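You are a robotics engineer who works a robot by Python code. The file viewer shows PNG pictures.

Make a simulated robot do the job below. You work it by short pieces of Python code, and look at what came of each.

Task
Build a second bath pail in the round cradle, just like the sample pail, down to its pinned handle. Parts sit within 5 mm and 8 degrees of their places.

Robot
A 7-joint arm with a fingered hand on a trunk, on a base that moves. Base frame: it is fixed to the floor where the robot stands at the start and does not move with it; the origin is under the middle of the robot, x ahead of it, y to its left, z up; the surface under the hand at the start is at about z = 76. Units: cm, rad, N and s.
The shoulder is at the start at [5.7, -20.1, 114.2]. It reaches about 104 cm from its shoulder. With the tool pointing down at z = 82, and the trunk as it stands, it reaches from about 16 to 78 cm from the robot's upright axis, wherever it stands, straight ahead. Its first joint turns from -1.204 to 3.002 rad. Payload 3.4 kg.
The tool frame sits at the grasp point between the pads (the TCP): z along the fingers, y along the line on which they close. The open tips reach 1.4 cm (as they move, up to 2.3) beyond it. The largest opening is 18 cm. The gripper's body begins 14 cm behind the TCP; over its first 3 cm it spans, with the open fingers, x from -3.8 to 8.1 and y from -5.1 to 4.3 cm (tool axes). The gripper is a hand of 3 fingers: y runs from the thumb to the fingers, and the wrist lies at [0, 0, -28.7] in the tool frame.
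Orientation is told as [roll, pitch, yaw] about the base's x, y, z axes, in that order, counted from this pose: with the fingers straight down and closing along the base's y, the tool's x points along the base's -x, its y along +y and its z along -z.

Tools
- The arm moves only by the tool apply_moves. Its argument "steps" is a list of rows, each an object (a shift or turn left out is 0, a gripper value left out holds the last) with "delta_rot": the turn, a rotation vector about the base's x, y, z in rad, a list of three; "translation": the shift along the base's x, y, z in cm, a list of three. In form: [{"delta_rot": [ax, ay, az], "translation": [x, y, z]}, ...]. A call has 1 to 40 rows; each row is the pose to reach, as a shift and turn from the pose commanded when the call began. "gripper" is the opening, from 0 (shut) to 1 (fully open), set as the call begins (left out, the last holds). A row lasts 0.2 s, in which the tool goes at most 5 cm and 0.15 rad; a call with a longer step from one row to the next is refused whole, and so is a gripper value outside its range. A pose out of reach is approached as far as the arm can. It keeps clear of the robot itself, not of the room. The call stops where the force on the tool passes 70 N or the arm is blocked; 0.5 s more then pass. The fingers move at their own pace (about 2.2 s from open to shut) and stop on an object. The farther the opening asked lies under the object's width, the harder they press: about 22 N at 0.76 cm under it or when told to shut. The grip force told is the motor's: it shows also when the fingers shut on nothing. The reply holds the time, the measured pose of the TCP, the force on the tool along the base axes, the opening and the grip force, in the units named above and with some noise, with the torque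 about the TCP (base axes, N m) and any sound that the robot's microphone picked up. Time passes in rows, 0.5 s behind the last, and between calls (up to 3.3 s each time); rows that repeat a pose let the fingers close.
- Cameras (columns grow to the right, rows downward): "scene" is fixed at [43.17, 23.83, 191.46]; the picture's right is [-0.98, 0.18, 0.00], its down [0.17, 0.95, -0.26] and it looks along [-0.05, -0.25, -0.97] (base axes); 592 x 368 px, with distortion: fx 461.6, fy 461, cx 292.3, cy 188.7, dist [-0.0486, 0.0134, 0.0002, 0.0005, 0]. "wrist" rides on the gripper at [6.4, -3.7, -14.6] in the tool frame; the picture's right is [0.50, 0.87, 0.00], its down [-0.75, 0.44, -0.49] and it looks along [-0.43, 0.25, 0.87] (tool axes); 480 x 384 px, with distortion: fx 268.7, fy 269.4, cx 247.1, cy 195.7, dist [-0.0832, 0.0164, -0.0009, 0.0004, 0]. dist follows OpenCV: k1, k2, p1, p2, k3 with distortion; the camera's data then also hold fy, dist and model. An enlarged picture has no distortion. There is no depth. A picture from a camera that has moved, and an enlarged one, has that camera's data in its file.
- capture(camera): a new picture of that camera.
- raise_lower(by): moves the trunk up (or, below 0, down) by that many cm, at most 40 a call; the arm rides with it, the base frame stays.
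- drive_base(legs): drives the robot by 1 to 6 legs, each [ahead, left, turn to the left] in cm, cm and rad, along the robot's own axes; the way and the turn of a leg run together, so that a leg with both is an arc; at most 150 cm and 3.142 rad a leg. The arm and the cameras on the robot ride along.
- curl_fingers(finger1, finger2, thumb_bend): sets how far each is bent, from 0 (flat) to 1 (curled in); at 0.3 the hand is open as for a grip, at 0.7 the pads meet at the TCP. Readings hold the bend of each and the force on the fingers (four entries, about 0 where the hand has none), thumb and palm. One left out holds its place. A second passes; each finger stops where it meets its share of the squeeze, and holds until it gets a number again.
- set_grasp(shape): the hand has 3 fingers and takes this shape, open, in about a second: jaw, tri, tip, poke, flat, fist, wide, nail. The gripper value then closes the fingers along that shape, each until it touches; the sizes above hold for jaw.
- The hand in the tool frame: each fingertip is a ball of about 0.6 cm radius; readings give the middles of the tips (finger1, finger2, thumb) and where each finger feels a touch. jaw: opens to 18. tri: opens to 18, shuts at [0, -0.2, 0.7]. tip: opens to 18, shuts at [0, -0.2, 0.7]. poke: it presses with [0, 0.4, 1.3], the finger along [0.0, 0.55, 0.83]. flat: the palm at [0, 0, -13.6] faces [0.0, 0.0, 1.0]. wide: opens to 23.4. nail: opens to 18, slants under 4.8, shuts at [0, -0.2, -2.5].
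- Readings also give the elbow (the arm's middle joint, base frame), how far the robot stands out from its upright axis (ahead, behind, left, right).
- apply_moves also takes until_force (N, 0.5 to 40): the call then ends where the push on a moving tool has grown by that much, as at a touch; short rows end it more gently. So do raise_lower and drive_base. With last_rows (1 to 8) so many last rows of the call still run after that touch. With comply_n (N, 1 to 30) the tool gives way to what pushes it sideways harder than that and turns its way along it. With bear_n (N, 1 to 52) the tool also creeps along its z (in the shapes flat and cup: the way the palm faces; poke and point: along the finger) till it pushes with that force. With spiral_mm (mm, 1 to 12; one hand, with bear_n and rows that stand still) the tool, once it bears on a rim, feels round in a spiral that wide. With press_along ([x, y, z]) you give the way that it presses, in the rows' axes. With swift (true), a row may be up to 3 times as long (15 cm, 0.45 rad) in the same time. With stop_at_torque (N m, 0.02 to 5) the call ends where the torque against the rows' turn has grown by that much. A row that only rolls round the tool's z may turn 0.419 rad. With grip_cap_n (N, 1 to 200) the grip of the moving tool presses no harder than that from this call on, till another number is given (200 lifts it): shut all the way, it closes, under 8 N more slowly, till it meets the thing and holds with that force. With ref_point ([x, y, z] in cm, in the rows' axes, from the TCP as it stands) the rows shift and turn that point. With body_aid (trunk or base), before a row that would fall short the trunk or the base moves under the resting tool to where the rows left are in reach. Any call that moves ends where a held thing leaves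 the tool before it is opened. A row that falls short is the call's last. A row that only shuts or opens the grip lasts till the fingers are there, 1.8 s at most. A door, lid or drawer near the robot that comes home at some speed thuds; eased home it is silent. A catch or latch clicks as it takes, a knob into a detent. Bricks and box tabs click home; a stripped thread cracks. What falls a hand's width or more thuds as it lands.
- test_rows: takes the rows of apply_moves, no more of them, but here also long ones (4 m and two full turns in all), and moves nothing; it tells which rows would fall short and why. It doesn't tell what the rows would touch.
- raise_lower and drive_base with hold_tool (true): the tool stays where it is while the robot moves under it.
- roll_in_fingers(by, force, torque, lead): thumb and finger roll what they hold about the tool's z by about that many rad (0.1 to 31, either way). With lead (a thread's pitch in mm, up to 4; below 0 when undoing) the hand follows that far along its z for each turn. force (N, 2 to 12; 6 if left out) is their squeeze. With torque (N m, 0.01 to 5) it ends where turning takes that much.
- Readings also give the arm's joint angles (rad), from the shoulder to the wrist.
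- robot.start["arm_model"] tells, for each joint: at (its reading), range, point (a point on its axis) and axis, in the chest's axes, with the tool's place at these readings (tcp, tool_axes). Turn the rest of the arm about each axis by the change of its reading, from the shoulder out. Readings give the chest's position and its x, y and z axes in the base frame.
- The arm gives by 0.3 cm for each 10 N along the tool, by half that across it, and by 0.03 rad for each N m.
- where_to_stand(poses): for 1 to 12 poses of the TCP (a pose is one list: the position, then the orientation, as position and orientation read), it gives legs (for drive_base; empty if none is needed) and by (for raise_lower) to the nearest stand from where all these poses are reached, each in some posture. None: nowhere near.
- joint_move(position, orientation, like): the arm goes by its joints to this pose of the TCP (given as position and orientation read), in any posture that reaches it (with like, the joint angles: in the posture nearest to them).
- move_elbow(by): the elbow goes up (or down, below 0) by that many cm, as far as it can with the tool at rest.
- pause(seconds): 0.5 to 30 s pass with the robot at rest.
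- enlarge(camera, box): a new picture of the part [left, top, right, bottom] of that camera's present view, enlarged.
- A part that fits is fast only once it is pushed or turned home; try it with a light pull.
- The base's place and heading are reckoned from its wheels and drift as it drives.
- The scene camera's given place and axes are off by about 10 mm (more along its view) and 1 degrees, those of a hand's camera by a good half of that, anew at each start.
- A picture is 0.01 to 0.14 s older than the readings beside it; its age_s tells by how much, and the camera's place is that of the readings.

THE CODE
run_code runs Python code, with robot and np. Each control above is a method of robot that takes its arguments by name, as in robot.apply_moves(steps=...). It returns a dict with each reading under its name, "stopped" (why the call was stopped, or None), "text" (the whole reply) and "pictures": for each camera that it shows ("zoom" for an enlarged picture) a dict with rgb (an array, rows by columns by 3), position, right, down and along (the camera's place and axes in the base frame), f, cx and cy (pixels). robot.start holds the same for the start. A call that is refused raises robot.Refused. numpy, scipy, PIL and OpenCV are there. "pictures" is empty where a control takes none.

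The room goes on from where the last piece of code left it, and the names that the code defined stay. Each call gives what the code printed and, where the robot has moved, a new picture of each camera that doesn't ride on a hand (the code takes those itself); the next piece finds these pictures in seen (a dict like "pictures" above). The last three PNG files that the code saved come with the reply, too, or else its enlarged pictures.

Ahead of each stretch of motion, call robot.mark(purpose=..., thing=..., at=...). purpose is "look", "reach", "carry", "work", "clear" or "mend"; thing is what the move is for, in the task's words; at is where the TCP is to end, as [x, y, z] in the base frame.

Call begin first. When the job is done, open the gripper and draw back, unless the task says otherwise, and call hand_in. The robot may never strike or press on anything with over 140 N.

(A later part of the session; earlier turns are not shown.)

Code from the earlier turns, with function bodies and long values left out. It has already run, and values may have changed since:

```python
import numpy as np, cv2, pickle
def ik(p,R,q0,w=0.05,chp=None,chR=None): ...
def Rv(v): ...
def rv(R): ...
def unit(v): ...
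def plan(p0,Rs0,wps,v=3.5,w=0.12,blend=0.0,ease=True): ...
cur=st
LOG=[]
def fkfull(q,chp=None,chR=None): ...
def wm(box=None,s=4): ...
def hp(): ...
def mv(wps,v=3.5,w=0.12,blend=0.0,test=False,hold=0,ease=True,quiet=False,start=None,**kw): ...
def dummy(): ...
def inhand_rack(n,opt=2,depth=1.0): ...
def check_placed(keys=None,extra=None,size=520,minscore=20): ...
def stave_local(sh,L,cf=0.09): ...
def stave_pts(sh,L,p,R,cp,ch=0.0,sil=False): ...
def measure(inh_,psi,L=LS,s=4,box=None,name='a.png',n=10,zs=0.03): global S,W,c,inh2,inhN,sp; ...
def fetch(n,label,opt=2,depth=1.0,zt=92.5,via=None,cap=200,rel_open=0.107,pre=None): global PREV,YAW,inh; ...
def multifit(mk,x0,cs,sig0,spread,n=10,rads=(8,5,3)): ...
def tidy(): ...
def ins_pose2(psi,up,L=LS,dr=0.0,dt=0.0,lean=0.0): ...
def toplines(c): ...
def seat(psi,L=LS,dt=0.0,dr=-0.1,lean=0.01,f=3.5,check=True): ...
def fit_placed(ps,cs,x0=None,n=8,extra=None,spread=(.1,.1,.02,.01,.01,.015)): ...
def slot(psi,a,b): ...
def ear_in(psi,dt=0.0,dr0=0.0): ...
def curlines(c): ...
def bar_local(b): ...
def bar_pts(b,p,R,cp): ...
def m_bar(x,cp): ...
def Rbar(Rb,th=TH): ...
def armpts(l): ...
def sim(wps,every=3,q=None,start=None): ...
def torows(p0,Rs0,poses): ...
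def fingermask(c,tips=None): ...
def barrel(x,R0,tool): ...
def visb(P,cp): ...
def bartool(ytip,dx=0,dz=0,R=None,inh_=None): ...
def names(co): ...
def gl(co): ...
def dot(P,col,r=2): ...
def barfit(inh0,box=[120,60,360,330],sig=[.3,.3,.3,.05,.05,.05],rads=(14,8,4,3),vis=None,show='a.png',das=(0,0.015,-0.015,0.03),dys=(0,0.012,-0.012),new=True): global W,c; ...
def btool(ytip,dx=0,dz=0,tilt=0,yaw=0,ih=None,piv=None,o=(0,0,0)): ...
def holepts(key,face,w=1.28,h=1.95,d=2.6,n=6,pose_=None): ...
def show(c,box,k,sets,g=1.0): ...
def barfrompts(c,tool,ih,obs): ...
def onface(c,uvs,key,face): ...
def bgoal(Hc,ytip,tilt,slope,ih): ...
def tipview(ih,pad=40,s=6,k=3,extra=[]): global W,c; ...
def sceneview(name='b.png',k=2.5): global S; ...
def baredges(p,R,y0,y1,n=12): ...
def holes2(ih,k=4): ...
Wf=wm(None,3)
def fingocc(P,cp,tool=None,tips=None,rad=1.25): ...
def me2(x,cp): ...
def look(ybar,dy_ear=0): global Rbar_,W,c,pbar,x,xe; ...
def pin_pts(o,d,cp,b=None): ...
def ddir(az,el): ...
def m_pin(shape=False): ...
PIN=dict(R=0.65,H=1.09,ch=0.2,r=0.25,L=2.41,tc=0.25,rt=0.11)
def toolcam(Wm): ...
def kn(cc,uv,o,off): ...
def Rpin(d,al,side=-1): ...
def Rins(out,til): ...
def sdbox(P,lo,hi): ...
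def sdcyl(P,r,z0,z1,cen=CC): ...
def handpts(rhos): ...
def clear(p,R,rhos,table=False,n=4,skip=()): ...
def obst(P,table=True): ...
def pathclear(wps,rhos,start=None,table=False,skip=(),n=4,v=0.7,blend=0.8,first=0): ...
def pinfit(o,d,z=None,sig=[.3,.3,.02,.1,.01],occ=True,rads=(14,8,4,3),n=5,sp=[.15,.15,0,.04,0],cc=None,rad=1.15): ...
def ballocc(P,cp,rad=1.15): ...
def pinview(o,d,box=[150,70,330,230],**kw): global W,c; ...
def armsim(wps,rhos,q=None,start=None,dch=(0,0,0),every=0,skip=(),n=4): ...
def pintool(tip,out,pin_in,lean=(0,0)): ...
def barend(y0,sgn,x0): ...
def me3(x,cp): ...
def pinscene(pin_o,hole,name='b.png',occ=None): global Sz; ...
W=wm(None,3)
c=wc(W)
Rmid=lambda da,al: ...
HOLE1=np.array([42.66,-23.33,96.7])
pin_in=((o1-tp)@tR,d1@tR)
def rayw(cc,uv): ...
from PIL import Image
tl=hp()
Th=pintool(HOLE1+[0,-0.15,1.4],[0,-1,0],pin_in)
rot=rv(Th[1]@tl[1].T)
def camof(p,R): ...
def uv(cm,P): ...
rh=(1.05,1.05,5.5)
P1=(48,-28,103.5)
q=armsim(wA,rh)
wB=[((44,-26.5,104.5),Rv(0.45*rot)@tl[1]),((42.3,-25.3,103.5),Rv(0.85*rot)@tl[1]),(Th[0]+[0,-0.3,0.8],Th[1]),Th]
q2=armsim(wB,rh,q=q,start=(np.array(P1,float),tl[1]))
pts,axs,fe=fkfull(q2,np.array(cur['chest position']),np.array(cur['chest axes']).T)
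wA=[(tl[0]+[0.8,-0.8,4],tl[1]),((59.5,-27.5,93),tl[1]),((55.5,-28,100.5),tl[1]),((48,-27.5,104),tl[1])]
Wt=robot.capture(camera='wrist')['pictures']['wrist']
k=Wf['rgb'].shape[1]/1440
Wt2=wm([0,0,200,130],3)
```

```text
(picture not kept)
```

```python
def rp(cc,u,v): return np.array(cc['position']),unit(np.array(cc['along'])+(u-cc['cx'])/cc['f']*np.array(cc['right'])+(v-cc['cy'])/cc['f']*np.array(cc['down']))
def tri2(a,b):
    A=np.c_[a[1],-b[1]]; t=np.linalg.lstsq(A,b[0]-a[0],rcond=None)[0]; P=a[0]+t[0]*a[1]; Q=b[0]+t[1]*b[1]; return ((P+Q)/2).round(1),round(np.linalg.norm(P-Q),2)
bx=[int(v*k) for v in (330,930,580,1152)]
f2=lambda u,v:(bx[0]+u*(bx[2]-bx[0])/1000,bx[1]+v*(bx[3]-bx[1])/888)
print(tri2(rp(Wf,*f2(727,236)),rp(Wt2,446,334)))
print(tri2(rp(Wf,*f2(520,218)),rp(Wt2,405,180)))
print(tri2(rp(Wf,*f2(447,228)),rp(Wt2,293,62)))
print(tri2(rp(Wf,*f2(650,625)),rp(Wt2,205,286)))
a=rp(Wf,*f2(368,232)); print([ (a[0]+a[1]*(y-a[0][1])/a[1][1]).round(1) for y in (-55,-60,-65,-70)])
```

```text
(array([ 52.4, -46.1, 102.3]), np.float64(0.01))
(array([ 49.9, -52. , 102.3]), np.float64(0.09))
(array([ 50.7, -65.2, 101.9]), np.float64(0.08))
(array([ 53.8, -48.6, 108.2]), np.float64(0.54))
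[array([ 47.8, -55. , 102.9]), array([ 48.4, -60. , 102.6]), array([ 49.1, -65. , 102.3]), array([ 49.8, -70. , 102.1])]
at 422 s; hardest press of base, trunk or arm so far: 38 N; pictures: none, as the robot has not moved
```

```python
for n,v in list(globals().items()):
    if isinstance(v,dict) and 'joint angles' in v:
        pts,axs,fe=fkfull(np.array(v['joint angles']),np.array(v['chest position']),np.array(v['chest axes']).T)
        print(n,v['clock'],v.get('stopped'),'el',pts[3].round(0),'p4',pts[4].round(0),'fe',fe.round(0),'wr',pts[5].round(0))
    if isinstance(v,dict) and 'rgb' in v and 'along' in v and v['position'][2]<170:
        d=np.array([[53,-50,132],[30,-57,135]])-v['position']; u=v['cx']+v['f']*(d@v['right'])/(d@v['along']); w__=v['cy']+v['f']*(d@v['down'])/(d@v['along'])
        ok=(d@v['along']>0)&(u>0)&(u<v['rgb'].shape[1])&(w__>0)&(w__<v['rgb'].shape[0])
        if ok.any(): print('view',n,ok)
    if isinstance(v,list) and len(v)>15: print('list',n,len(v),type(v[0]))
```

```text
r 422.4 None el [ 30. -36. 138.] p4 [ 39. -29. 135.] fe [ 52. -10. 128.] wr [ 46.  -7. 125.]
st 0.0 None el [ 34. -44. 123.] p4 [ 42. -38. 129.] fe [ 55. -20. 139.] wr [ 49. -16. 139.]
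cur 422.4 None el [ 30. -36. 138.] p4 [ 39. -29. 135.] fe [ 52. -10. 128.] wr [ 46.  -7. 125.]
list LOG 172 <class 'dict'>
list CN 20 <class 'str'>
L_ 352.3 None el [ 36. -38. 132.] p4 [ 42. -28. 130.] fe [ 49.  -5. 126.] wr [ 43.  -4. 126.]
f 419.1 None el [ 37. -24. 119.] p4 [ 46. -20. 113.] fe [ 63.  -7. 102.] wr [58. -4. 98.]
l 18.0 None el [ 13. -57. 109.] p4 [ 22. -56. 101.] fe [ 39. -47.  87.] wr [ 42. -45.  92.]
list E 118 <class 'tuple'>
list mine 32 <class 'str'>
list ys 19 <class 'float'>
list tls 19 <class 'float'>
list D 390 <class 'tuple'>
at 422 s; hardest press of base, trunk or arm so far: 38 N; pictures: none, as the robot has not moved
```

```python
for L_ in LOG:
    if 'joint angles' not in L_: continue
    pts,axs,fe=fkfull(np.array(L_['joint angles']),np.array(L_['chest position']),np.array(L_['chest axes']).T)
    if min(pts[3][1],pts[4][1],fe[1],pts[5][1])<-42 or L_.get('stopped'):
        print(L_['clock'],'el',pts[3].round(0),'p4',pts[4].round(0),'fe',fe.round(0),'wr',pts[5].round(0),L_.get('hardest press of base, trunk or arm so far'),(L_.get('stopped') or '')[:150])
```

```text
[ 42. -42. 108.] wr [ 38. -36. 108.] None 
63.7 el [ 11. -58. 114.] p4 [ 22. -55. 112.] fe [ 42. -41. 108.] wr [ 38. -36. 108.] None 
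65.8 el [ 10. -58. 124.] p4 [ 21. -54. 122.] fe [ 42. -42. 120.] wr [ 38. -36. 120.] None 
67.9 el [ 27. -44. 113.] p4 [ 36. -36. 114.] fe [ 48. -16. 119.] wr [ 43. -12. 119.] None 
69.8 el [ 27. -44. 112.] p4 [ 35. -36. 113.] fe [ 48. -16. 117.] wr [ 43. -12. 117.] None stopped in row 7: the force on the tool changed by as much as was asked; the commanded pose now lies on the row's line, as far along as the tool got
71.3 el [ 26. -44. 112.] p4 [ 35. -36. 112.] fe [ 48. -16. 116.] wr [ 43. -13. 116.] None 
72.7 el [ 26. -44. 112.] p4 [ 35. -36. 112.] fe [ 48. -16. 116.] wr [ 43. -13. 116.] None 
73.6 el [ 28. -45. 114.] p4 [ 36. -36. 115.] fe [ 48. -16. 121.] wr [ 43. -13. 121.] None 
82.5 el [ 25. -51. 126.] p4 [ 36. -45. 127.] fe [ 52. -28. 130.] wr [ 48. -23. 131.] None 
84.7 el [ 25. -51. 123.] p4 [ 35. -45. 122.] fe [ 52. -28. 121.] wr [ 47. -23. 121.] None 
87.6 el [ 24. -51. 122.] p4 [ 35. -45. 120.] fe [ 52. -28. 117.] wr [ 47. -23. 117.] None stopped in row 10: the force on the tool changed by as much as was asked; the commanded pose now lies on the row's line, as far along as the tool got
88.9 el [ 24. -51. 122.] p4 [ 35. -45. 120.] fe [ 52. -28. 117.] wr [ 47. -23. 117.] None 
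97.9 el [ 29. -47. 122.] p4 [ 39. -42. 121.] fe [ 56. -25. 121.] wr [ 52. -20. 122.] None 
100.8 el [ 29. -47. 121.] p4 [ 39. -41. 119.] fe [ 56. -24. 117.] wr [ 52. -20. 118.] None stopped in row 11: the force on the tool changed by as much as was asked; the commanded pose now lies on the row's line, as far along as the tool got
102.4 el [ 29. -47. 121.] p4 [ 39. -41. 119.] fe [ 56. -24. 117.] wr [ 52. -20. 118.] None stopped in row 4: the force on the tool changed by as much as was asked; the commanded pose now lies on the row's line, as far along as the tool got
103.6 el [ 29. -47. 121.] p4 [ 39. -41. 119.] fe [ 56. -24. 118.] wr [ 52. -20. 118.] None 
112.9 el [ 32. -44. 122.] p4 [ 42. -38. 121.] fe [ 59. -20. 121.] wr [ 54. -16. 121.] None 
115.8 el [ 32. -43. 120.] p4 [ 42. -37. 119.] fe [ 58. -20. 117.] wr [ 54. -16. 118.] None stopped in row 11: the force on the tool changed by as much as was asked; the commanded pose now lies on the row's line, as far along as the tool got
117.3 el [ 32. -43. 120.] p4 [ 42. -37. 118.] fe [ 58. -20. 117.] wr [ 54. -16. 118.] None 
131.0 el [ 34. -40. 121.] p4 [ 44. -33. 119.] fe [ 59. -14. 117.] wr [ 54. -10. 118.] None stopped in row 11: the force on the tool changed by as much as was asked; the commanded pose now lies on the row's line, as far along as the tool got
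147.4 el [ 36. -37. 121.] p4 [ 44. -29. 119.] fe [ 57.  -9. 118.] wr [ 52.  -5. 118.] None stopped in row 11: the force on the tool changed by as much as was asked; the commanded pose now lies on the row's line, as far along as the tool got
160.3 el [ 20. -54. 123.] p4 [ 29. -46. 122.] fe [ 43. -27. 122.] wr [ 37. -23. 122.] None 
163.2 el [ 20. -54. 122.] p4 [ 29. -46. 120.] fe [ 42. -27. 118.] wr [ 37. -23. 118.] None stopped in row 11: the force on the tool changed by as much as was asked; the commanded pose now lies on the row's line, as far along as the tool got
164.8 el [ 20. -54. 122.] p4 [ 29. -46. 120.] fe [ 42. -27. 118.] wr [ 37. -23. 118.] None 
174.1 el [ 22. -52. 124.] p4 [ 30. -43. 123.] fe [ 40. -21. 122.] wr [ 33. -19. 122.] None 
177.1 el [ 21. -53. 122.] p4 [ 29. -44. 120.] fe [ 39. -22. 118.] wr [ 33. -19. 118.] None stopped in row 11: the force on the tool changed by as much as was asked; the commanded pose now lies on the row's line, as far along as the tool got
178.6 el [ 21. -53. 122.] p4 [ 29. -44. 120.] fe [ 39. -22. 118.] wr [ 33. -19. 118.] None 
188.5 el [ 26. -49. 122.] p4 [ 32. -39. 121.] fe [ 37. -15. 122.] wr [ 31. -14. 121.] None 
191.4 el [ 25. -50. 120.] p4 [ 31. -40. 119.] fe [ 38. -16. 118.] wr [ 31. -15. 118.] None stopped in row 11: the force on the tool changed by as much as was asked; the commanded pose now lies on the row's line, as far along as the tool got
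192.8 el [ 25. -50. 120.] p4 [ 31. -40. 119.] fe [ 38. -16. 118.] wr [ 31. -15. 118.] None 
203.1 el [ 30. -45. 121.] p4 [ 35. -34. 121.] fe [ 38. -10. 122.] wr [ 32.  -9. 121.] None 
205.2 el [ 30. -45. 120.] p4 [ 34. -34. 120.] fe [ 38. -10. 120.] wr [ 31.  -9. 120.] None stopped in row 8: the force on the tool changed by as much as was asked; the commanded pose now lies on the row's line, as far along as the tool got
207.8 el [ 29. -45. 119.] p4 [ 34. -34. 118.] fe [ 38. -10. 118.] wr [ 31.  -9. 117.] None stopped in row 10: the force on the tool changed by as much as was asked; the commanded pose now lies on the row's line, as far along as the tool got
209.4 el [ 29. -45. 119.] p4 [ 34. -34. 118.] fe [ 38. -10. 118.] wr [ 31.  -9. 117.] None 
224.7 el [ 33. -40. 121.] p4 [ 38. -30. 119.] fe [ 40.  -6. 118.] wr [ 34.  -5. 118.] None stopped in row 12: the force on the tool changed by as much as was asked; the commanded pose now lies on the row's line, as far along as the tool got
228.9 el [ 26. -50. 124.] p4 [ 32. -40. 122.] fe [ 38. -17. 119.] wr [ 31. -15. 118.] None 
231.1 el [ 26. -50. 124.] p4 [ 32. -40. 122.] fe [ 38. -17. 119.] wr [ 31. -15. 118.] None 
232.6 el [ 26. -50. 124.] p4 [ 32. -40. 122.] fe [ 37. -16. 118.] wr [ 31. -15. 118.] None stopped in row 5: the force on the tool changed by as much as was asked; the commanded pose now lies on the row's line, as far along as the tool got
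234.1 el [ 26. -50. 124.] p4 [ 32. -40. 122.] fe [ 37. -16. 118.] wr [ 31. -15. 118.] None 
248.9 el [ 36. -37. 122.] p4 [ 40. -26. 120.] fe [ 44.  -3. 118.] wr [ 38.  -2. 117.] None stopped in row 12: the force on the tool changed by as much as was asked; the commanded pose now lies on the row's line, as far along as the tool got
264.6 el [ 36. -36. 123.] p4 [ 44. -27. 121.] fe [ 54.  -5. 120.] wr [ 48.  -3. 120.] None stopped in row 7: the force on the tool changed by as much as was asked; the commanded pose now lies on the row's line, as far along as the tool got
267.4 el [ 36. -36. 122.] p4 [ 44. -27. 120.] fe [ 54.  -5. 117.] wr [ 48.  -2. 117.] None stopped in row 10: the force on the tool changed by as much as was asked; the commanded pose now lies on the row's line, as far along as the tool got
278.3 el [ 22. -54. 131.] p4 [ 32. -47. 134.] fe [ 47. -30. 140.] wr [ 42. -25. 140.] None 
283.1 el [ 21. -54. 128.] p4 [ 31. -47. 129.] fe [ 47. -29. 131.] wr [ 42. -25. 131.] None 
285.8 el [ 21. -53. 127.] p4 [ 31. -47. 126.] fe [ 48. -29. 127.] wr [ 43. -25. 127.] None stopped in row 10: the force on the tool changed by as much as was asked; the commanded pose now lies on the row's line, as far along as the tool got
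287.2 el [ 21. -53. 127.] p4 [ 31. -47. 126.] fe [ 48. -29. 127.] wr [ 43. -25. 127.] None 
306.7 el [ 38. -35. 132.] p4 [ 44. -25. 130.] fe [ 49.  -1. 127.] wr [ 43.   0. 127.] None stopped in row 10: the force on the tool changed by as much as was asked; the commanded pose now lies on the row's line, as far along as the tool got
311.6 el [ 22. -54. 131.] p4 [ 32. -49. 131.] fe [ 50. -33. 130.] wr [ 46. -28. 130.] 38 N stopped in row 11: the arm was blocked; the commanded pose is now the measured one
312.5 el [ 22. -54. 131.] p4 [ 32. -49. 131.] fe [ 50. -33. 130.] wr [ 46. -28. 130.] 38 N 
393.3 el [  5. -49. 128.] p4 [ 14. -44. 121.] fe [ 30. -29. 111.] wr [ 25. -25. 109.] 38 N 
395.4 el [  9. -48. 126.] p4 [ 17. -44. 119.] fe [ 32. -28. 107.] wr [ 27. -25. 105.] 38 N 
396.6 el [  9. -48. 126.] p4 [ 17. -44. 119.] fe [ 32. -28. 107.] wr [ 27. -25. 105.] 38 N 
398.0 el [  9. -48. 126.] p4 [ 17. -44. 119.] fe [ 32. -28. 107.] wr [ 27. -25. 105.] 38 N 
398.9 el [  9. -48. 125.] p4 [ 17. -44. 119.] fe [ 32. -28. 107.] wr [ 27. -25. 105.] 38 N 
400.3 el [  9. -48. 126.] p4 [ 17. -43. 119.] fe [ 32. -28. 107.] wr [ 27. -24. 105.] 38 N 
401.6 el [  8. -48. 126.] p4 [ 17. -44. 120.] fe [ 32. -29. 108.] wr [ 27. -25. 106.] 38 N
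at 422 s; hardest press of base, trunk or arm so far: 38 N; pictures: none, as the robot has not moved
```

```python
for L_ in LOG:
    if 306<L_['clock']<330 and 'joint angles' in L_:
        pts,axs,fe=fkfull(np.array(L_['joint angles']),np.array(L_['chest position']),np.array(L_['chest axes']).T)
        print(L_['clock'],'el',pts[3].round(1),'p4',pts[4].round(1),'fe',fe.round(1),'wr',pts[5].round(1),L_['position'],L_['orientation'],L_['robot x, y, heading'],L_['wrist_force'],L_['moment'])
        if 311<L_['clock']<316: print('    ',L_['text'][:1500])
for L_ in LOG:
    if L_['clock']<64 and 'joint angles' in L_:
        pts,axs,fe=fkfull(np.array(L_['joint angles']),np.array(L_['chest position']),np.array(L_['chest axes']).T)
        if min(fe[1],pts[5][1])<-33: print(L_['clock'],'el',pts[3].round(0),'p4',pts[4].round(0),'fe',fe.round(0),'wr',pts[5].round(0))
```

```text
306.7 el [ 37.9 -34.8 131.8] p4 [ 43.6 -24.6 130.3] fe [ 49.3  -1.4 127.2] wr [ 42.9   0.2 127.1] [42.98, -3.02, 98.38] [-0.095, 0.007, -0.004] [0.23, -0.11, 0.004] [-0.2, 0.8, 0.9] [-0.02, 0.0, 0.01]
308.3 el [ 37.9 -34.8 131.8] p4 [ 43.7 -24.6 130.3] fe [ 49.3  -1.3 127.2] wr [ 42.9   0.3 127.1] [43.01, -3.01, 98.37] [-0.095, 0.009, -0.005] [0.24, -0.11, 0.004] [0.4, -0.3, 0.0] [0.02, 0.01, 0.01]
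311.6 el [ 21.6 -54.  131.4] p4 [ 32.2 -48.9 130.8] fe [ 50.4 -33.1 129.6] wr [ 46.  -28.1 129.6] [48.54, -26.32, 100.63] [0.014, -0.1, 0.668] [-0.11, -0.15, -0.0] [-0.6, -0.4, 0.0] [-0.03, -0.03, -0.02]
     clock: 311.6
position: [48.54, -26.32, 100.63]
orientation: [0.014, -0.1, 0.668]
wrist_force: [-0.6, -0.4, 0.0]
moment: [-0.03, -0.03, -0.02]
grip_width: 2.61
finger_force: 0.0
shape: wide
bend: [0.64, 0.64, 0.64]
finger forces: [0.0, 0.0, 0.1, 0.1, 0.1, 0.0]
fingertips: [[1.67, 0.89, 0.73], [-1.71, 0.91, 0.81], [0.01, -1.89, 0.67]]
joint angles: [1.578, 1.129, -1.625, 1.845, -1.585, 1.417, 1.618]
elbow: [21.77, -53.28, 131.61]
joints allow a turn about the tool's z of: [1.396, -4.538]
the forearm leant on something, up to 58 N
trunk travel left (down, up): [-42.2, 12.0]
robot x, y, heading: [-0.11, -0.15, -0.0]
stands out: [55.6, 25.6, 23.9, 61.6]
chest position: [0.58, -0.96, 131.69]
chest axes: [[0.9999, 0.0016, -0.0114], [-0.0015, 1.0, 0.0055], [0.0114, -0.0055, 0.9999]]
hardest press of base, trunk or arm so far: 38 N
stops so far: 1
stopped in row 11: the arm was blocked; the commanded pose is now the measured one
312.5 el [ 21.7 -53.7 131.4] p4 [ 32.3 -48.6 130.8] fe [ 50.4 -32.6 129.6] wr [ 46.  -27.7 129.6] [48.46, -26.17, 100.54] [0.013, -0.098, 0.67] [-0.14, -0.12, -0.0] [-0.4, 0.2, -0.4] [0.01, -0.02, 0.01]
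     clock: 312.5
position: [48.46, -26.17, 100.54]
orientation: [0.013, -0.098, 0.67]
wrist_force: [-0.4, 0.2, -0.4]
mean force: [-0.07, 0.0, -0.08]
moment: [0.01, -0.02, 0.01]
grip_width: 1.87
finger_force: 0.1
shape: fingers
bend: [0.69, 0.69, 0.6]
finger forces: [0.0, 0.0, 0.0, 0.0, 0.1, 0.0]
fingertips: [[0.83, 0.41, 0.69], [-0.83, 0.31, 0.82], [0.05, -2.96, 0.82]]
joint angles: [1.58, 1.126, -1.625, 1.847, -1.585, 1.419, 1.623]
elbow: [21.8, -53.49, 131.34]
trunk travel left (down, up): [-42.2, 12.0]
robot x, y, heading: [-0.14, -0.12, -0.0]
stands out: [55.6, 25.6, 23.9, 61.5]
chest position: [0.57, -0.74, 131.63]
chest axes: [[0.9999, 0.0017, -0.0117], [-0.0016, 1.0, 0.0051], [0.0117, -0.0051, 0.9999]]
hardest press of base, trunk or arm so far: 38 N
stops so far: 1
319.2 el [ 36.9 -34.9 122.8] p4 [ 48.  -34.  118.8] fe [ 68.9 -25.8 109.8] wr [ 66.  -20.  108.5] [61.66, -28.79, 81.22] [-0.004, -0.345, -2.068] [-0.14, -0.13, -0.0] [-0.4, 0.0, 0.6] [0.02, 0.05, 0.04]
322.0 el [ 36.9 -33.3 120.8] p4 [ 47.8 -32.7 116.4] fe [ 68.5 -25.1 106.4] wr [ 65.7 -19.3 105. ] [61.57, -28.28, 77.67] [0.01, -0.347, -2.065] [-0.14, -0.12, -0.0] [1.4, 0.1, 2.7] [-0.01, 0.01, 0.01]
323.7 el [ 36.9 -33.4 120.8] p4 [ 47.8 -32.7 116.3] fe [ 68.4 -25.  106.3] wr [ 65.5 -19.2 104.9] [61.54, -28.07, 77.72] [0.009, -0.349, -2.063] [-0.14, -0.12, -0.0] [0.2, -0.4, -0.1] [0.0, 0.0, 0.03]
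325.3 el [ 36.8 -35.9 124.3] p4 [ 47.9 -34.2 120.5] fe [ 68.4 -24.6 112.2] wr [ 65.2 -18.9 110.9] [61.22, -27.93, 83.48] [0.008, -0.346, -2.065] [-0.14, -0.12, -0.0] [0.4, -0.3, -0.4] [-0.01, 0.0, -0.03]
15.1 el [ 10. -58. 112.] p4 [ 20. -57. 106.] fe [ 39. -47.  95.] wr [ 42. -45. 101.]
16.6 el [ 13. -57. 109.] p4 [ 22. -56. 102.] fe [ 39. -47.  87.] wr [ 42. -45.  93.]
18.0 el [ 13. -57. 109.] p4 [ 22. -56. 101.] fe [ 39. -47.  87.] wr [ 42. -45.  92.]
20.3 el [ 13. -57. 109.] p4 [ 22. -56. 101.] fe [ 39. -47.  86.] wr [ 42. -45.  91.]
22.3 el [ 10. -58. 113.] p4 [ 21. -57. 108.] fe [ 41. -48.  98.] wr [ 42. -45. 104.]
34.8 el [ 32. -47. 117.] p4 [ 44. -49. 118.] fe [ 68. -45. 120.] wr [ 67. -38. 120.]
36.8 el [ 33. -49. 107.] p4 [ 45. -50. 109.] fe [ 68. -45. 113.] wr [ 67. -38. 113.]
39.1 el [ 39. -43. 109.] p4 [ 50. -47. 109.] fe [ 74. -50. 112.] wr [ 75. -43. 112.]
41.1 el [ 39. -43. 106.] p4 [ 50. -47. 106.] fe [ 74. -50. 107.] wr [ 75. -43. 107.]
42.3 el [ 39. -43. 107.] p4 [ 50. -47. 106.] fe [ 74. -50. 107.] wr [ 75. -43. 107.]
44.9 el [ 33. -49. 107.] p4 [ 45. -50. 109.] fe [ 68. -46. 113.] wr [ 67. -39. 113.]
47.0 el [ 33. -47. 115.] p4 [ 44. -49. 117.] fe [ 68. -46. 121.] wr [ 67. -39. 121.]
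61.0 el [ 11. -58. 115.] p4 [ 22. -55. 114.] fe [ 42. -41. 112.] wr [ 38. -36. 112.]
62.1 el [ 11. -58. 114.] p4 [ 22. -55. 112.] fe [ 42. -42. 108.] wr [ 38. -36. 108.]
63.7 el [ 11. -58. 114.] p4 [ 22. -55. 112.] fe [ 42. -41. 108.] wr [ 38. -36. 108.]
at 422 s; hardest press of base, trunk or arm so far: 38 N; pictures: none, as the robot has not moved
```

```python
tl=hp(); o=tl[0]+tl[1]@(pin_in[0]+[0,0.18,0]); d=tl[1]@pin_in[1]
oo,dd=pinview(o,d,sig=[.2,.2,.08,.1,.06],sp=[.1,.1,0.03,.04,0.02])
```

```text
scores [22, 22, 22, 22, 22, 21]
pin [ 47.93 -28.3  102.82] [ 0.133 -0.991 -0.02 ] in tool [0.07 0.42 1.4 ] [-0.069 -0.69   0.72 ]
   ball: along -0.54 off [-0.92 -0.13  0.22] 0.95
   ball: along -0.4 off [1.04 0.14 0.1 ] 1.05
at 422 s; hardest press of base, trunk or arm so far: 38 N; pictures: a.png, z.png
```

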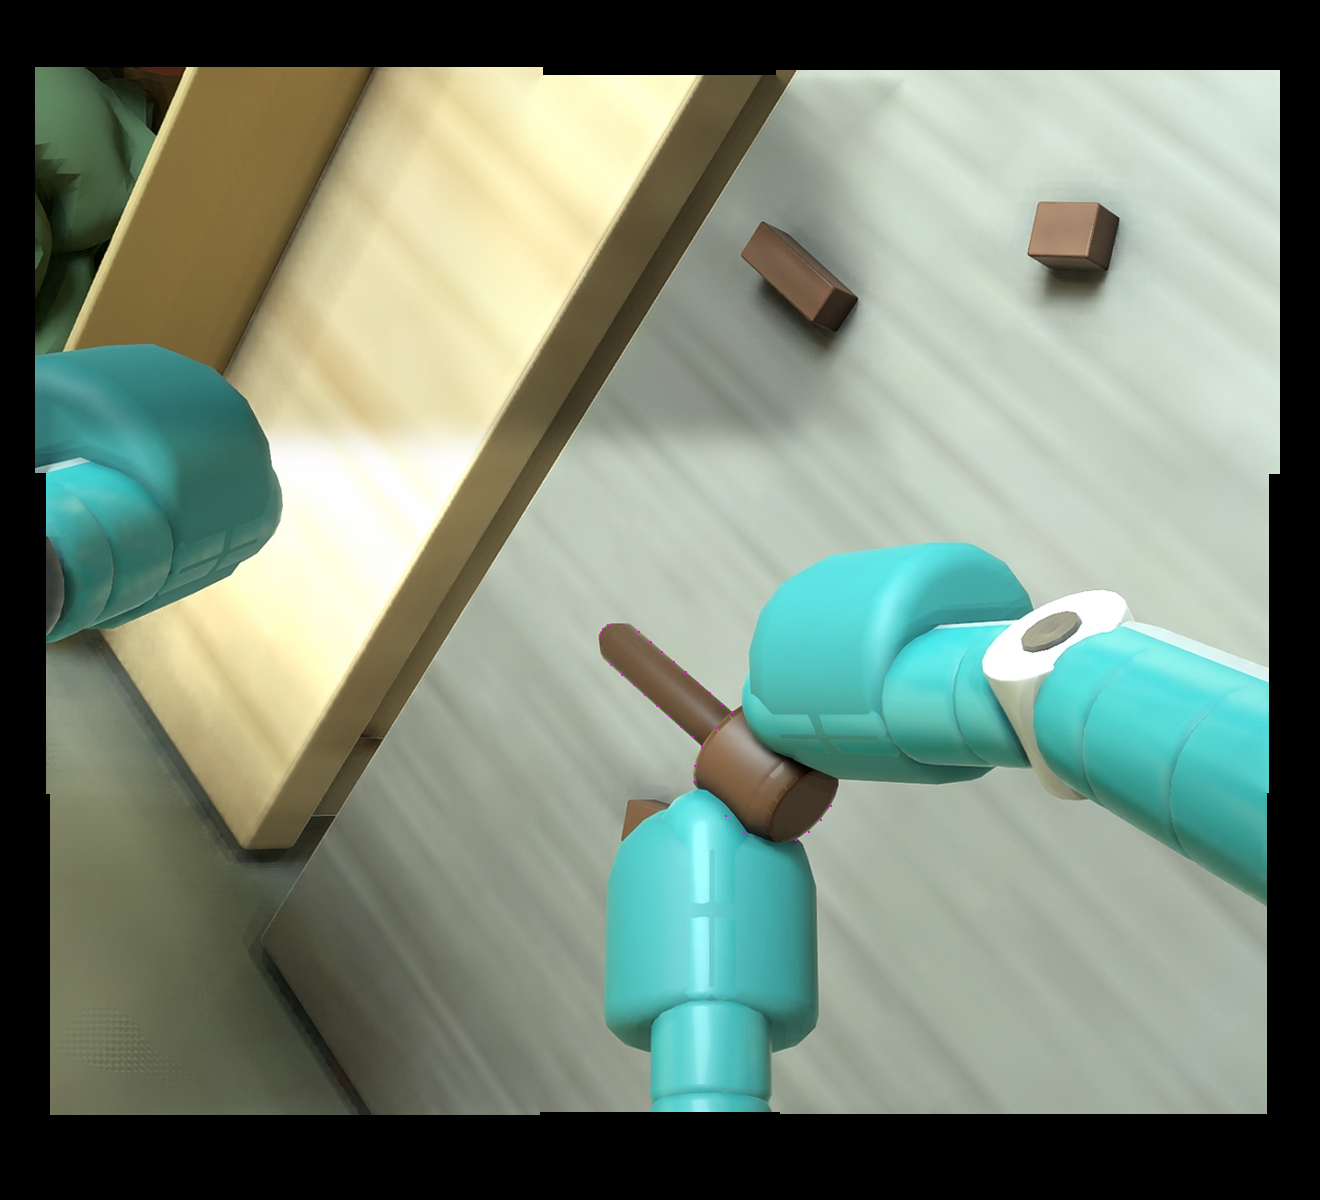

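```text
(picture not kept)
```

```python
tl=hp(); pin_in=((oo-W['tool'][0])@W['tool'][1],dd@W['tool'][1])
OUT=[-0.15,-0.99,0]
Th=pintool(HOLE1+[0,-0.1,1.3],OUT,pin_in); Tb=pintool(HOLE1+[0,-0.1,1.3],[-0.3,-0.95,0],pin_in)
rot=rv(Tb[1]@tl[1].T); print(Th[0].round(2),rot.round(2))
wB=[((44,-26.5,104.3),Rv(0.35*rot)@tl[1]),((42.3,-25.3,103),Rv(0.8*rot)@tl[1]),(Th[0]+[0,-0.2,0.6],Rv(0.5*rv(Tb[1]@Th[1].T))@Th[1]),Th]
print(pathclear(wB,rh))
q=np.array(cur['joint angles']); chp=np.array(cur['chest position']); chR=np.array(cur['chest axes']).T
for a_,b_ in plan(tl[0],tl[1],wB,2.5,0.09,0.8,True):
    q,e=ik(a_,b_,q,chp=chp,chR=chR); pts,axs,fe=fkfull(q,chp,chR); print(a_.round(1),'el',pts[3].round(0),'p4',pts[4].round(0),'fe',fe.round(0),'wr',pts[5].round(0),round(e,2))
mv(wB,v=2.5,w=0.09,blend=0.8,test=True)
Ti=pintool(HOLE1+[0,0,-1.05],OUT,pin_in); print(clear(*Ti,rh),clear(*Ti,(2.0,2.0,5.5)),clear(*Ti,(1.2,2.0,5.5)),clear(*Ti,(2.0,1.2,5.5)))
```

```text
[ 42.58 -24.7  101.13] [ 1.56 -0.14 -0.35]
[(1.89, 'ear1', 'f0', 41, [42.6, -24.7, 101.1]), (2.24, 'bar', 'f2', 41, [42.6, -24.7, 101.1]), (9.21, 'pail', 'f2', 41, [42.6, -24.7, 101.1]), (10.85, 'hoop', 'f2', 41, [42.6, -24.7, 101.1])]
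[ 47.6 -27.5 104.1] el [ 29. -37. 137.] p4 [ 38. -30. 135.] fe [ 52. -11. 128.] wr [ 46.  -8. 125.] 0.0
[ 47.  -27.3 104.2] el [ 28. -39. 137.] p4 [ 37. -32. 135.] fe [ 51. -13. 130.] wr [ 46. -10. 127.] 0.0
[ 46.4 -27.2 104.2] el [ 26. -40. 137.] p4 [ 35. -33. 135.] fe [ 51. -15. 131.] wr [ 46. -12. 128.] 0.0
[ 45.8 -27.  104.2] el [ 24. -41. 137.] p4 [ 34. -35. 135.] fe [ 50. -17. 132.] wr [ 45. -14. 130.] 0.0
[ 45.2 -26.8 104.2] el [ 22. -43. 136.] p4 [ 32. -37. 135.] fe [ 49. -20. 133.] wr [ 44. -16. 131.] 0.0
[ 44.5 -26.6 104.3] el [ 20. -44. 135.] p4 [ 31. -39. 135.] fe [ 48. -22. 133.] wr [ 44. -18. 132.] 0.0
[ 44.  -26.5 104.2] el [ 18. -45. 135.] p4 [ 29. -40. 135.] fe [ 48. -25. 133.] wr [ 43. -20. 132.] 0.0
[ 43.8 -26.3 104.1] el [ 16. -46. 134.] p4 [ 27. -42. 134.] fe [ 47. -27. 133.] wr [ 43. -22. 133.] 0.0
[ 43.6 -26.2 104. ] el [ 15. -47. 133.] p4 [ 26. -43. 133.] fe [ 46. -30. 133.] wr [ 43. -24. 133.] 0.0
[ 43.4 -26.  103.8] el [ 13. -47. 133.] p4 [ 25. -44. 133.] fe [ 45. -32. 133.] wr [ 42. -27. 132.] 0.0
[ 43.1 -25.9 103.6] el [ 11. -48. 132.] p4 [ 23. -46. 132.] fe [ 45. -35. 132.] wr [ 42. -29. 132.] 0.0
[ 42.9 -25.7 103.5] el [ 10. -48. 131.] p4 [ 22. -47. 131.] fe [ 44. -37. 131.] wr [ 41. -31. 132.] 0.0
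[ 42.7 -25.6 103.3] el [  8. -48. 131.] p4 [ 20. -48. 130.] fe [ 43. -39. 129.] wr [ 41. -33. 131.] 0.0
[ 42.5 -25.5 103.2] el [  7. -49. 130.] p4 [ 19. -48. 129.] fe [ 42. -42. 128.] wr [ 40. -35. 130.] 0.0
[ 42.4 -25.3 103. ] el [  6. -49. 129.] p4 [ 17. -49. 128.] fe [ 41. -44. 126.] wr [ 40. -38. 129.] 0.0
[ 42.4 -25.2 102.7] el [  5. -49. 129.] p4 [ 17. -50. 127.] fe [ 40. -45. 124.] wr [ 39. -40. 127.] 0.0
[ 42.5 -25.1 102.3] el [  5. -49. 129.] p4 [ 16. -50. 127.] fe [ 39. -47. 122.] wr [ 39. -42. 126.] 0.0
[ 42.5 -25.  101.9] el [  4. -49. 129.] p4 [ 16. -51. 126.] fe [ 39. -48. 119.] wr [ 39. -43. 124.] 0.0
[ 42.6 -24.8 101.5] el [  5. -49. 129.] p4 [ 16. -51. 125.] fe [ 39. -49. 118.] wr [ 40. -45. 122.] 0.0
[ 42.6 -24.7 101.1] el [  6. -49. 129.] p4 [ 17. -51. 125.] fe [ 40. -49. 117.] wr [ 41. -45. 122.] 0.0
20 every row is in reach
[(0.32, 'ear1', 'f0'), (1.24, 'bar', 'f1'), (7.48, 'pail', 'f2'), (8.88, 'hoop', 'f2')] [(-0.04, 'ear1', 'f0'), (1.77, 'bar', 'f1'), (7.48, 'pail', 'f2'), (8.88, 'hoop', 'f2')] [(0.25, 'ear1', 'f0'), (1.46, 'bar', 'f0'), (7.48, 'pail', 'f2'), (8.88, 'hoop', 'f2')] [(-0.04, 'ear1', 'f0'), (1.31, 'bar', 'f1'), (7.48, 'pail', 'f2'), (8.88, 'hoop', 'f2')]
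at 422 s; hardest press of base, trunk or arm so far: 38 N; pictures: scene
```

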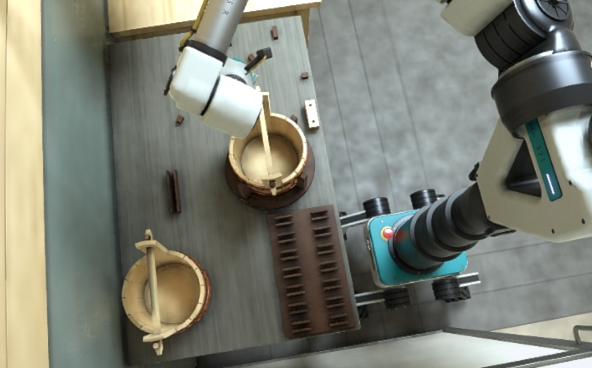

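```python
OUT=[-0.17,-0.985,0]
Th=pintool(HOLE1+[0,-0.1,1.3],OUT,pin_in); Tb=pintool(HOLE1+[0,-0.1,1.3],[-0.5,-0.87,0],pin_in)
rot=rv(Tb[1]@tl[1].T)
wB=[((42.5,-26.5,104),Rv(0.35*rot)@tl[1]),((40.7,-25.4,102.8),Rv(0.82*rot)@tl[1]),(Th[0]+[-0.7,-0.2,0.6],Rv(0.45*rv(Tb[1]@Th[1].T))@Th[1]),Th]
print(pathclear(wB,rh))
q=np.array(cur['joint angles'])
for a_,b_ in plan(tl[0],tl[1],wB,2.5,0.09,0.8,True):
    q,e=ik(a_,b_,q,chp=chp,chR=chR); pts,axs,fe=fkfull(q,chp,chR); print(a_.round(1),'el',pts[3].round(0),'p4',pts[4].round(0),'fe',fe.round(0),round(fe[:2]@[.66,-.75],1),'wr',pts[5].round(0),round(pts[5][:2]@[.66,-.75],1),round(e,2))
mv(wB,v=2.5,w=0.09,blend=0.8,test=True)
```

```text
[(1.88, 'ear1', 'f0', 45, [42.6, -24.7, 101.1]), (2.23, 'bar', 'f2', 45, [42.6, -24.7, 101.1]), (9.2, 'pail', 'f2', 45, [42.6, -24.7, 101.1]), (10.84, 'hoop', 'f2', 45, [42.6, -24.7, 101.1])]
[ 47.5 -27.5 104.1] el [ 29. -37. 137.] p4 [ 38. -30. 135.] fe [ 52. -11. 128.] 42.2 wr [ 46.  -8. 125.] 36.6 0.0
[ 46.7 -27.4 104.1] el [ 28. -39. 137.] p4 [ 37. -31. 135.] fe [ 51. -13. 129.] 43.2 wr [ 46. -10. 127.] 37.4 0.0
[ 45.9 -27.2 104.1] el [ 26. -40. 137.] p4 [ 35. -33. 135.] fe [ 50. -15. 130.] 44.1 wr [ 45. -11. 128.] 38.2 0.0
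[ 45.1 -27.  104.1] el [ 24. -42. 137.] p4 [ 34. -35. 135.] fe [ 49. -17. 131.] 45.1 wr [ 44. -13. 129.] 39.0 0.0
[ 44.3 -26.9 104. ] el [ 22. -43. 136.] p4 [ 32. -37. 135.] fe [ 48. -19. 132.] 46.0 wr [ 43. -15. 130.] 39.8 0.0
[ 43.5 -26.7 104. ] el [ 20. -44. 135.] p4 [ 30. -38. 135.] fe [ 47. -21. 133.] 47.0 wr [ 42. -17. 131.] 40.7 0.0
[ 42.8 -26.5 104. ] el [ 18. -45. 135.] p4 [ 28. -40. 134.] fe [ 46. -24. 133.] 48.0 wr [ 41. -19. 132.] 41.5 0.0
[ 42.3 -26.4 103.9] el [ 16. -46. 134.] p4 [ 26. -41. 134.] fe [ 45. -26. 133.] 49.2 wr [ 41. -21. 132.] 42.7 0.0
[ 42.1 -26.3 103.8] el [ 14. -47. 133.] p4 [ 25. -43. 133.] fe [ 44. -28. 133.] 50.4 wr [ 40. -23. 132.] 43.9 0.0
[ 41.9 -26.2 103.6] el [ 12. -48. 132.] p4 [ 23. -44. 133.] fe [ 43. -31. 133.] 51.6 wr [ 40. -25. 132.] 45.1 0.0
[ 41.7 -26.  103.5] el [ 10. -48. 132.] p4 [ 21. -45. 132.] fe [ 42. -33. 132.] 52.7 wr [ 39. -27. 132.] 46.2 0.0
[ 41.5 -25.9 103.4] el [  8. -48. 131.] p4 [ 20. -46. 131.] fe [ 41. -35. 131.] 53.7 wr [ 38. -29. 132.] 47.3 0.0
[ 41.3 -25.8 103.2] el [  6. -49. 130.] p4 [ 18. -47. 130.] fe [ 40. -38. 130.] 54.6 wr [ 37. -31. 131.] 48.4 0.0
[ 41.1 -25.7 103.1] el [  4. -49. 129.] p4 [ 16. -48. 129.] fe [ 39. -40. 129.] 55.4 wr [ 37. -33. 130.] 49.3 0.0
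[ 40.9 -25.5 103. ] el [  3. -49. 129.] p4 [ 15. -49. 128.] fe [ 38. -41. 128.] 55.9 wr [ 36. -35. 129.] 50.2 0.0
[ 40.8 -25.4 102.8] el [  1. -49. 128.] p4 [ 13. -49. 127.] fe [ 36. -43. 126.] 56.5 wr [ 35. -37. 128.] 51.1 0.0
[ 41.  -25.3 102.6] el [  1. -49. 128.] p4 [ 12. -50. 126.] fe [ 36. -45. 124.] 57.5 wr [ 35. -39. 127.] 52.6 0.0
[ 41.3 -25.1 102.2] el [  1. -49. 128.] p4 [ 12. -50. 126.] fe [ 36. -47. 122.] 58.7 wr [ 36. -41. 125.] 54.4 0.0
[ 41.6 -25.  101.9] el [  1. -49. 128.] p4 [ 13. -51. 125.] fe [ 36. -48. 119.] 59.7 wr [ 36. -43. 124.] 56.2 0.0
[ 42.  -24.9 101.6] el [  3. -49. 128.] p4 [ 14. -51. 125.] fe [ 37. -49. 118.] 60.9 wr [ 38. -44. 122.] 57.9 0.0
[ 42.4 -24.8 101.3] el [  5. -49. 129.] p4 [ 16. -51. 125.] fe [ 38. -49. 117.] 62.2 wr [ 40. -44. 122.] 59.4 0.0
[ 42.6 -24.7 101.1] el [  6. -49. 129.] p4 [ 17. -51. 125.] fe [ 39. -49. 117.] 62.9 wr [ 41. -45. 122.] 60.2 0.0
22 every row is in reach
at 422 s; hardest press of base, trunk or arm so far: 38 N; pictures: scene
```

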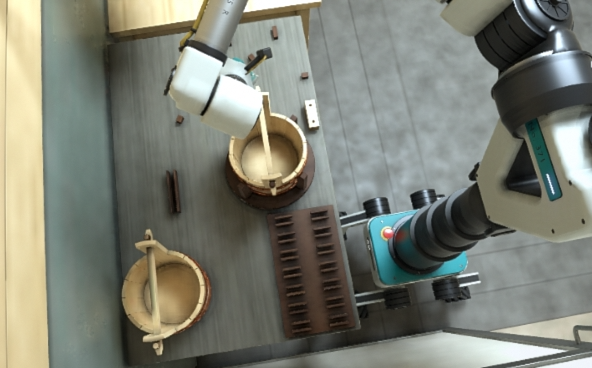

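```python
r=mv(wB,v=2.5,w=0.09,blend=0.8,hold=2)
print([l for l in r['text'].split('\n') if 'lean' in l or 'stop' in l])
tl=hp(); print(tl[0].round(2),Th[0].round(2),rv(Th[1]@tl[1].T).round(3),cur['elbow'])
o=tl[0]+tl[1]@pin_in[0]; d=tl[1]@pin_in[1]
oo,dd=pinview(o,d,sig=[.1,.1,.1,3,.04],sp=[.05,.05,0.03,.5,0.02])
```

```text
t=427.3 p [42.67, -24.79, 101.04] o [0.768, 0.068, -0.174] F [-0.08, 0.34, -0.26] M [0.03, 0.02, 0.0] w 4.71 ff [5.6, 5.3, 0.1, 0.1, 0.0, 0.0]  
    touch [[0.65, 0.64, 1.06], [-0.61, 0.65, 1.14], None]
    hardest press of base, trunk or arm so far 38 N
    stops so far 1
['stops so far: 1']
[ 42.51 -24.51 101.04] [ 42.56 -24.7  101.13] [-0.001  0.004  0.003] [5.59, -48.77, 128.61]
  scores [16, 15, 15, 15, 15, 15]
pin [ 42.65 -23.13 100.26] [ 0.001  0.004 -1.   ] in tool [0.05 0.46 1.53] [-0.066 -0.689  0.722]
   ball: along -0.6 off [-0.98 -0.16 -0.  ] 0.99
   ball: along -0.46 off [ 0.98 -0.39 -0.  ] 1.06
at 427 s; hardest press of base, trunk or arm so far: 38 N; pictures: scene, a.png, z.png
```

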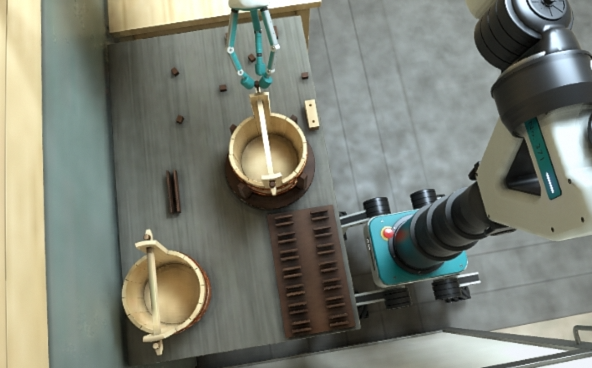

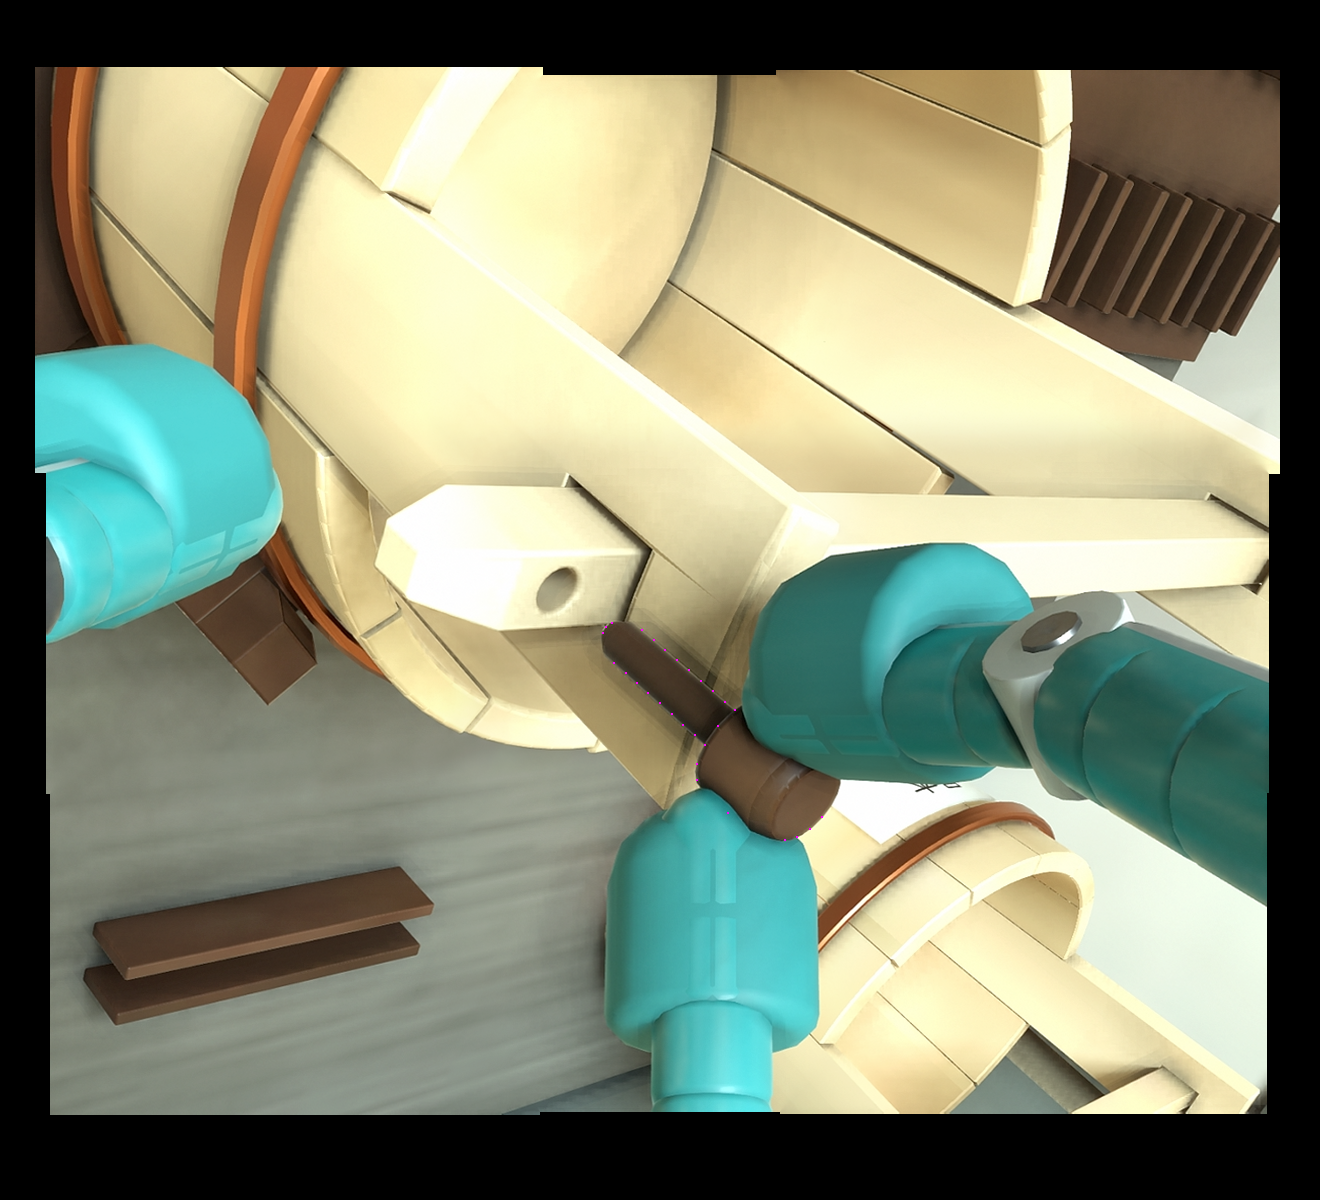

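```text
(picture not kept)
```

```python
xb,mb,hole,Rb=barend(-22.5,-1,np.array([42.75,-12.7,95.87,0,0,0]))
print(xb.round(3),'hole',hole.round(2),'tip',(oo+PIN['L']*dd).round(2))
cc_=lambda r_,n=24:np.array([[r_*np.cos(a),r_*np.sin(a),0] for a in np.linspace(0,6.28,n)])
P,T,V=mb(xb,c['position'])
tip=oo+PIN['L']*dd
show(W,[340,420,900,880],3,[(P[V],'magenta'),(hole+cc_(0.31),'cyan'),(np.array([tip+dd*s for s in np.linspace(0,(tip[2]-hole[2]),8)]),'red')],1.2).save('a.png')
pinscene(oo,hole)
```

```text
scores [9, 9, 8, 8, 7, 7]
[ 42.66  -12.921  95.998  -0.      0.015  -0.002] hole [ 42.57 -23.59  96.8 ] tip [ 42.65 -23.12  97.85]
scene pred [[304.0, 102.4], [320.1, 175.8]]
at 427 s; hardest press of base, trunk or arm so far: 38 N; pictures: a.png, b.png, z.png
```

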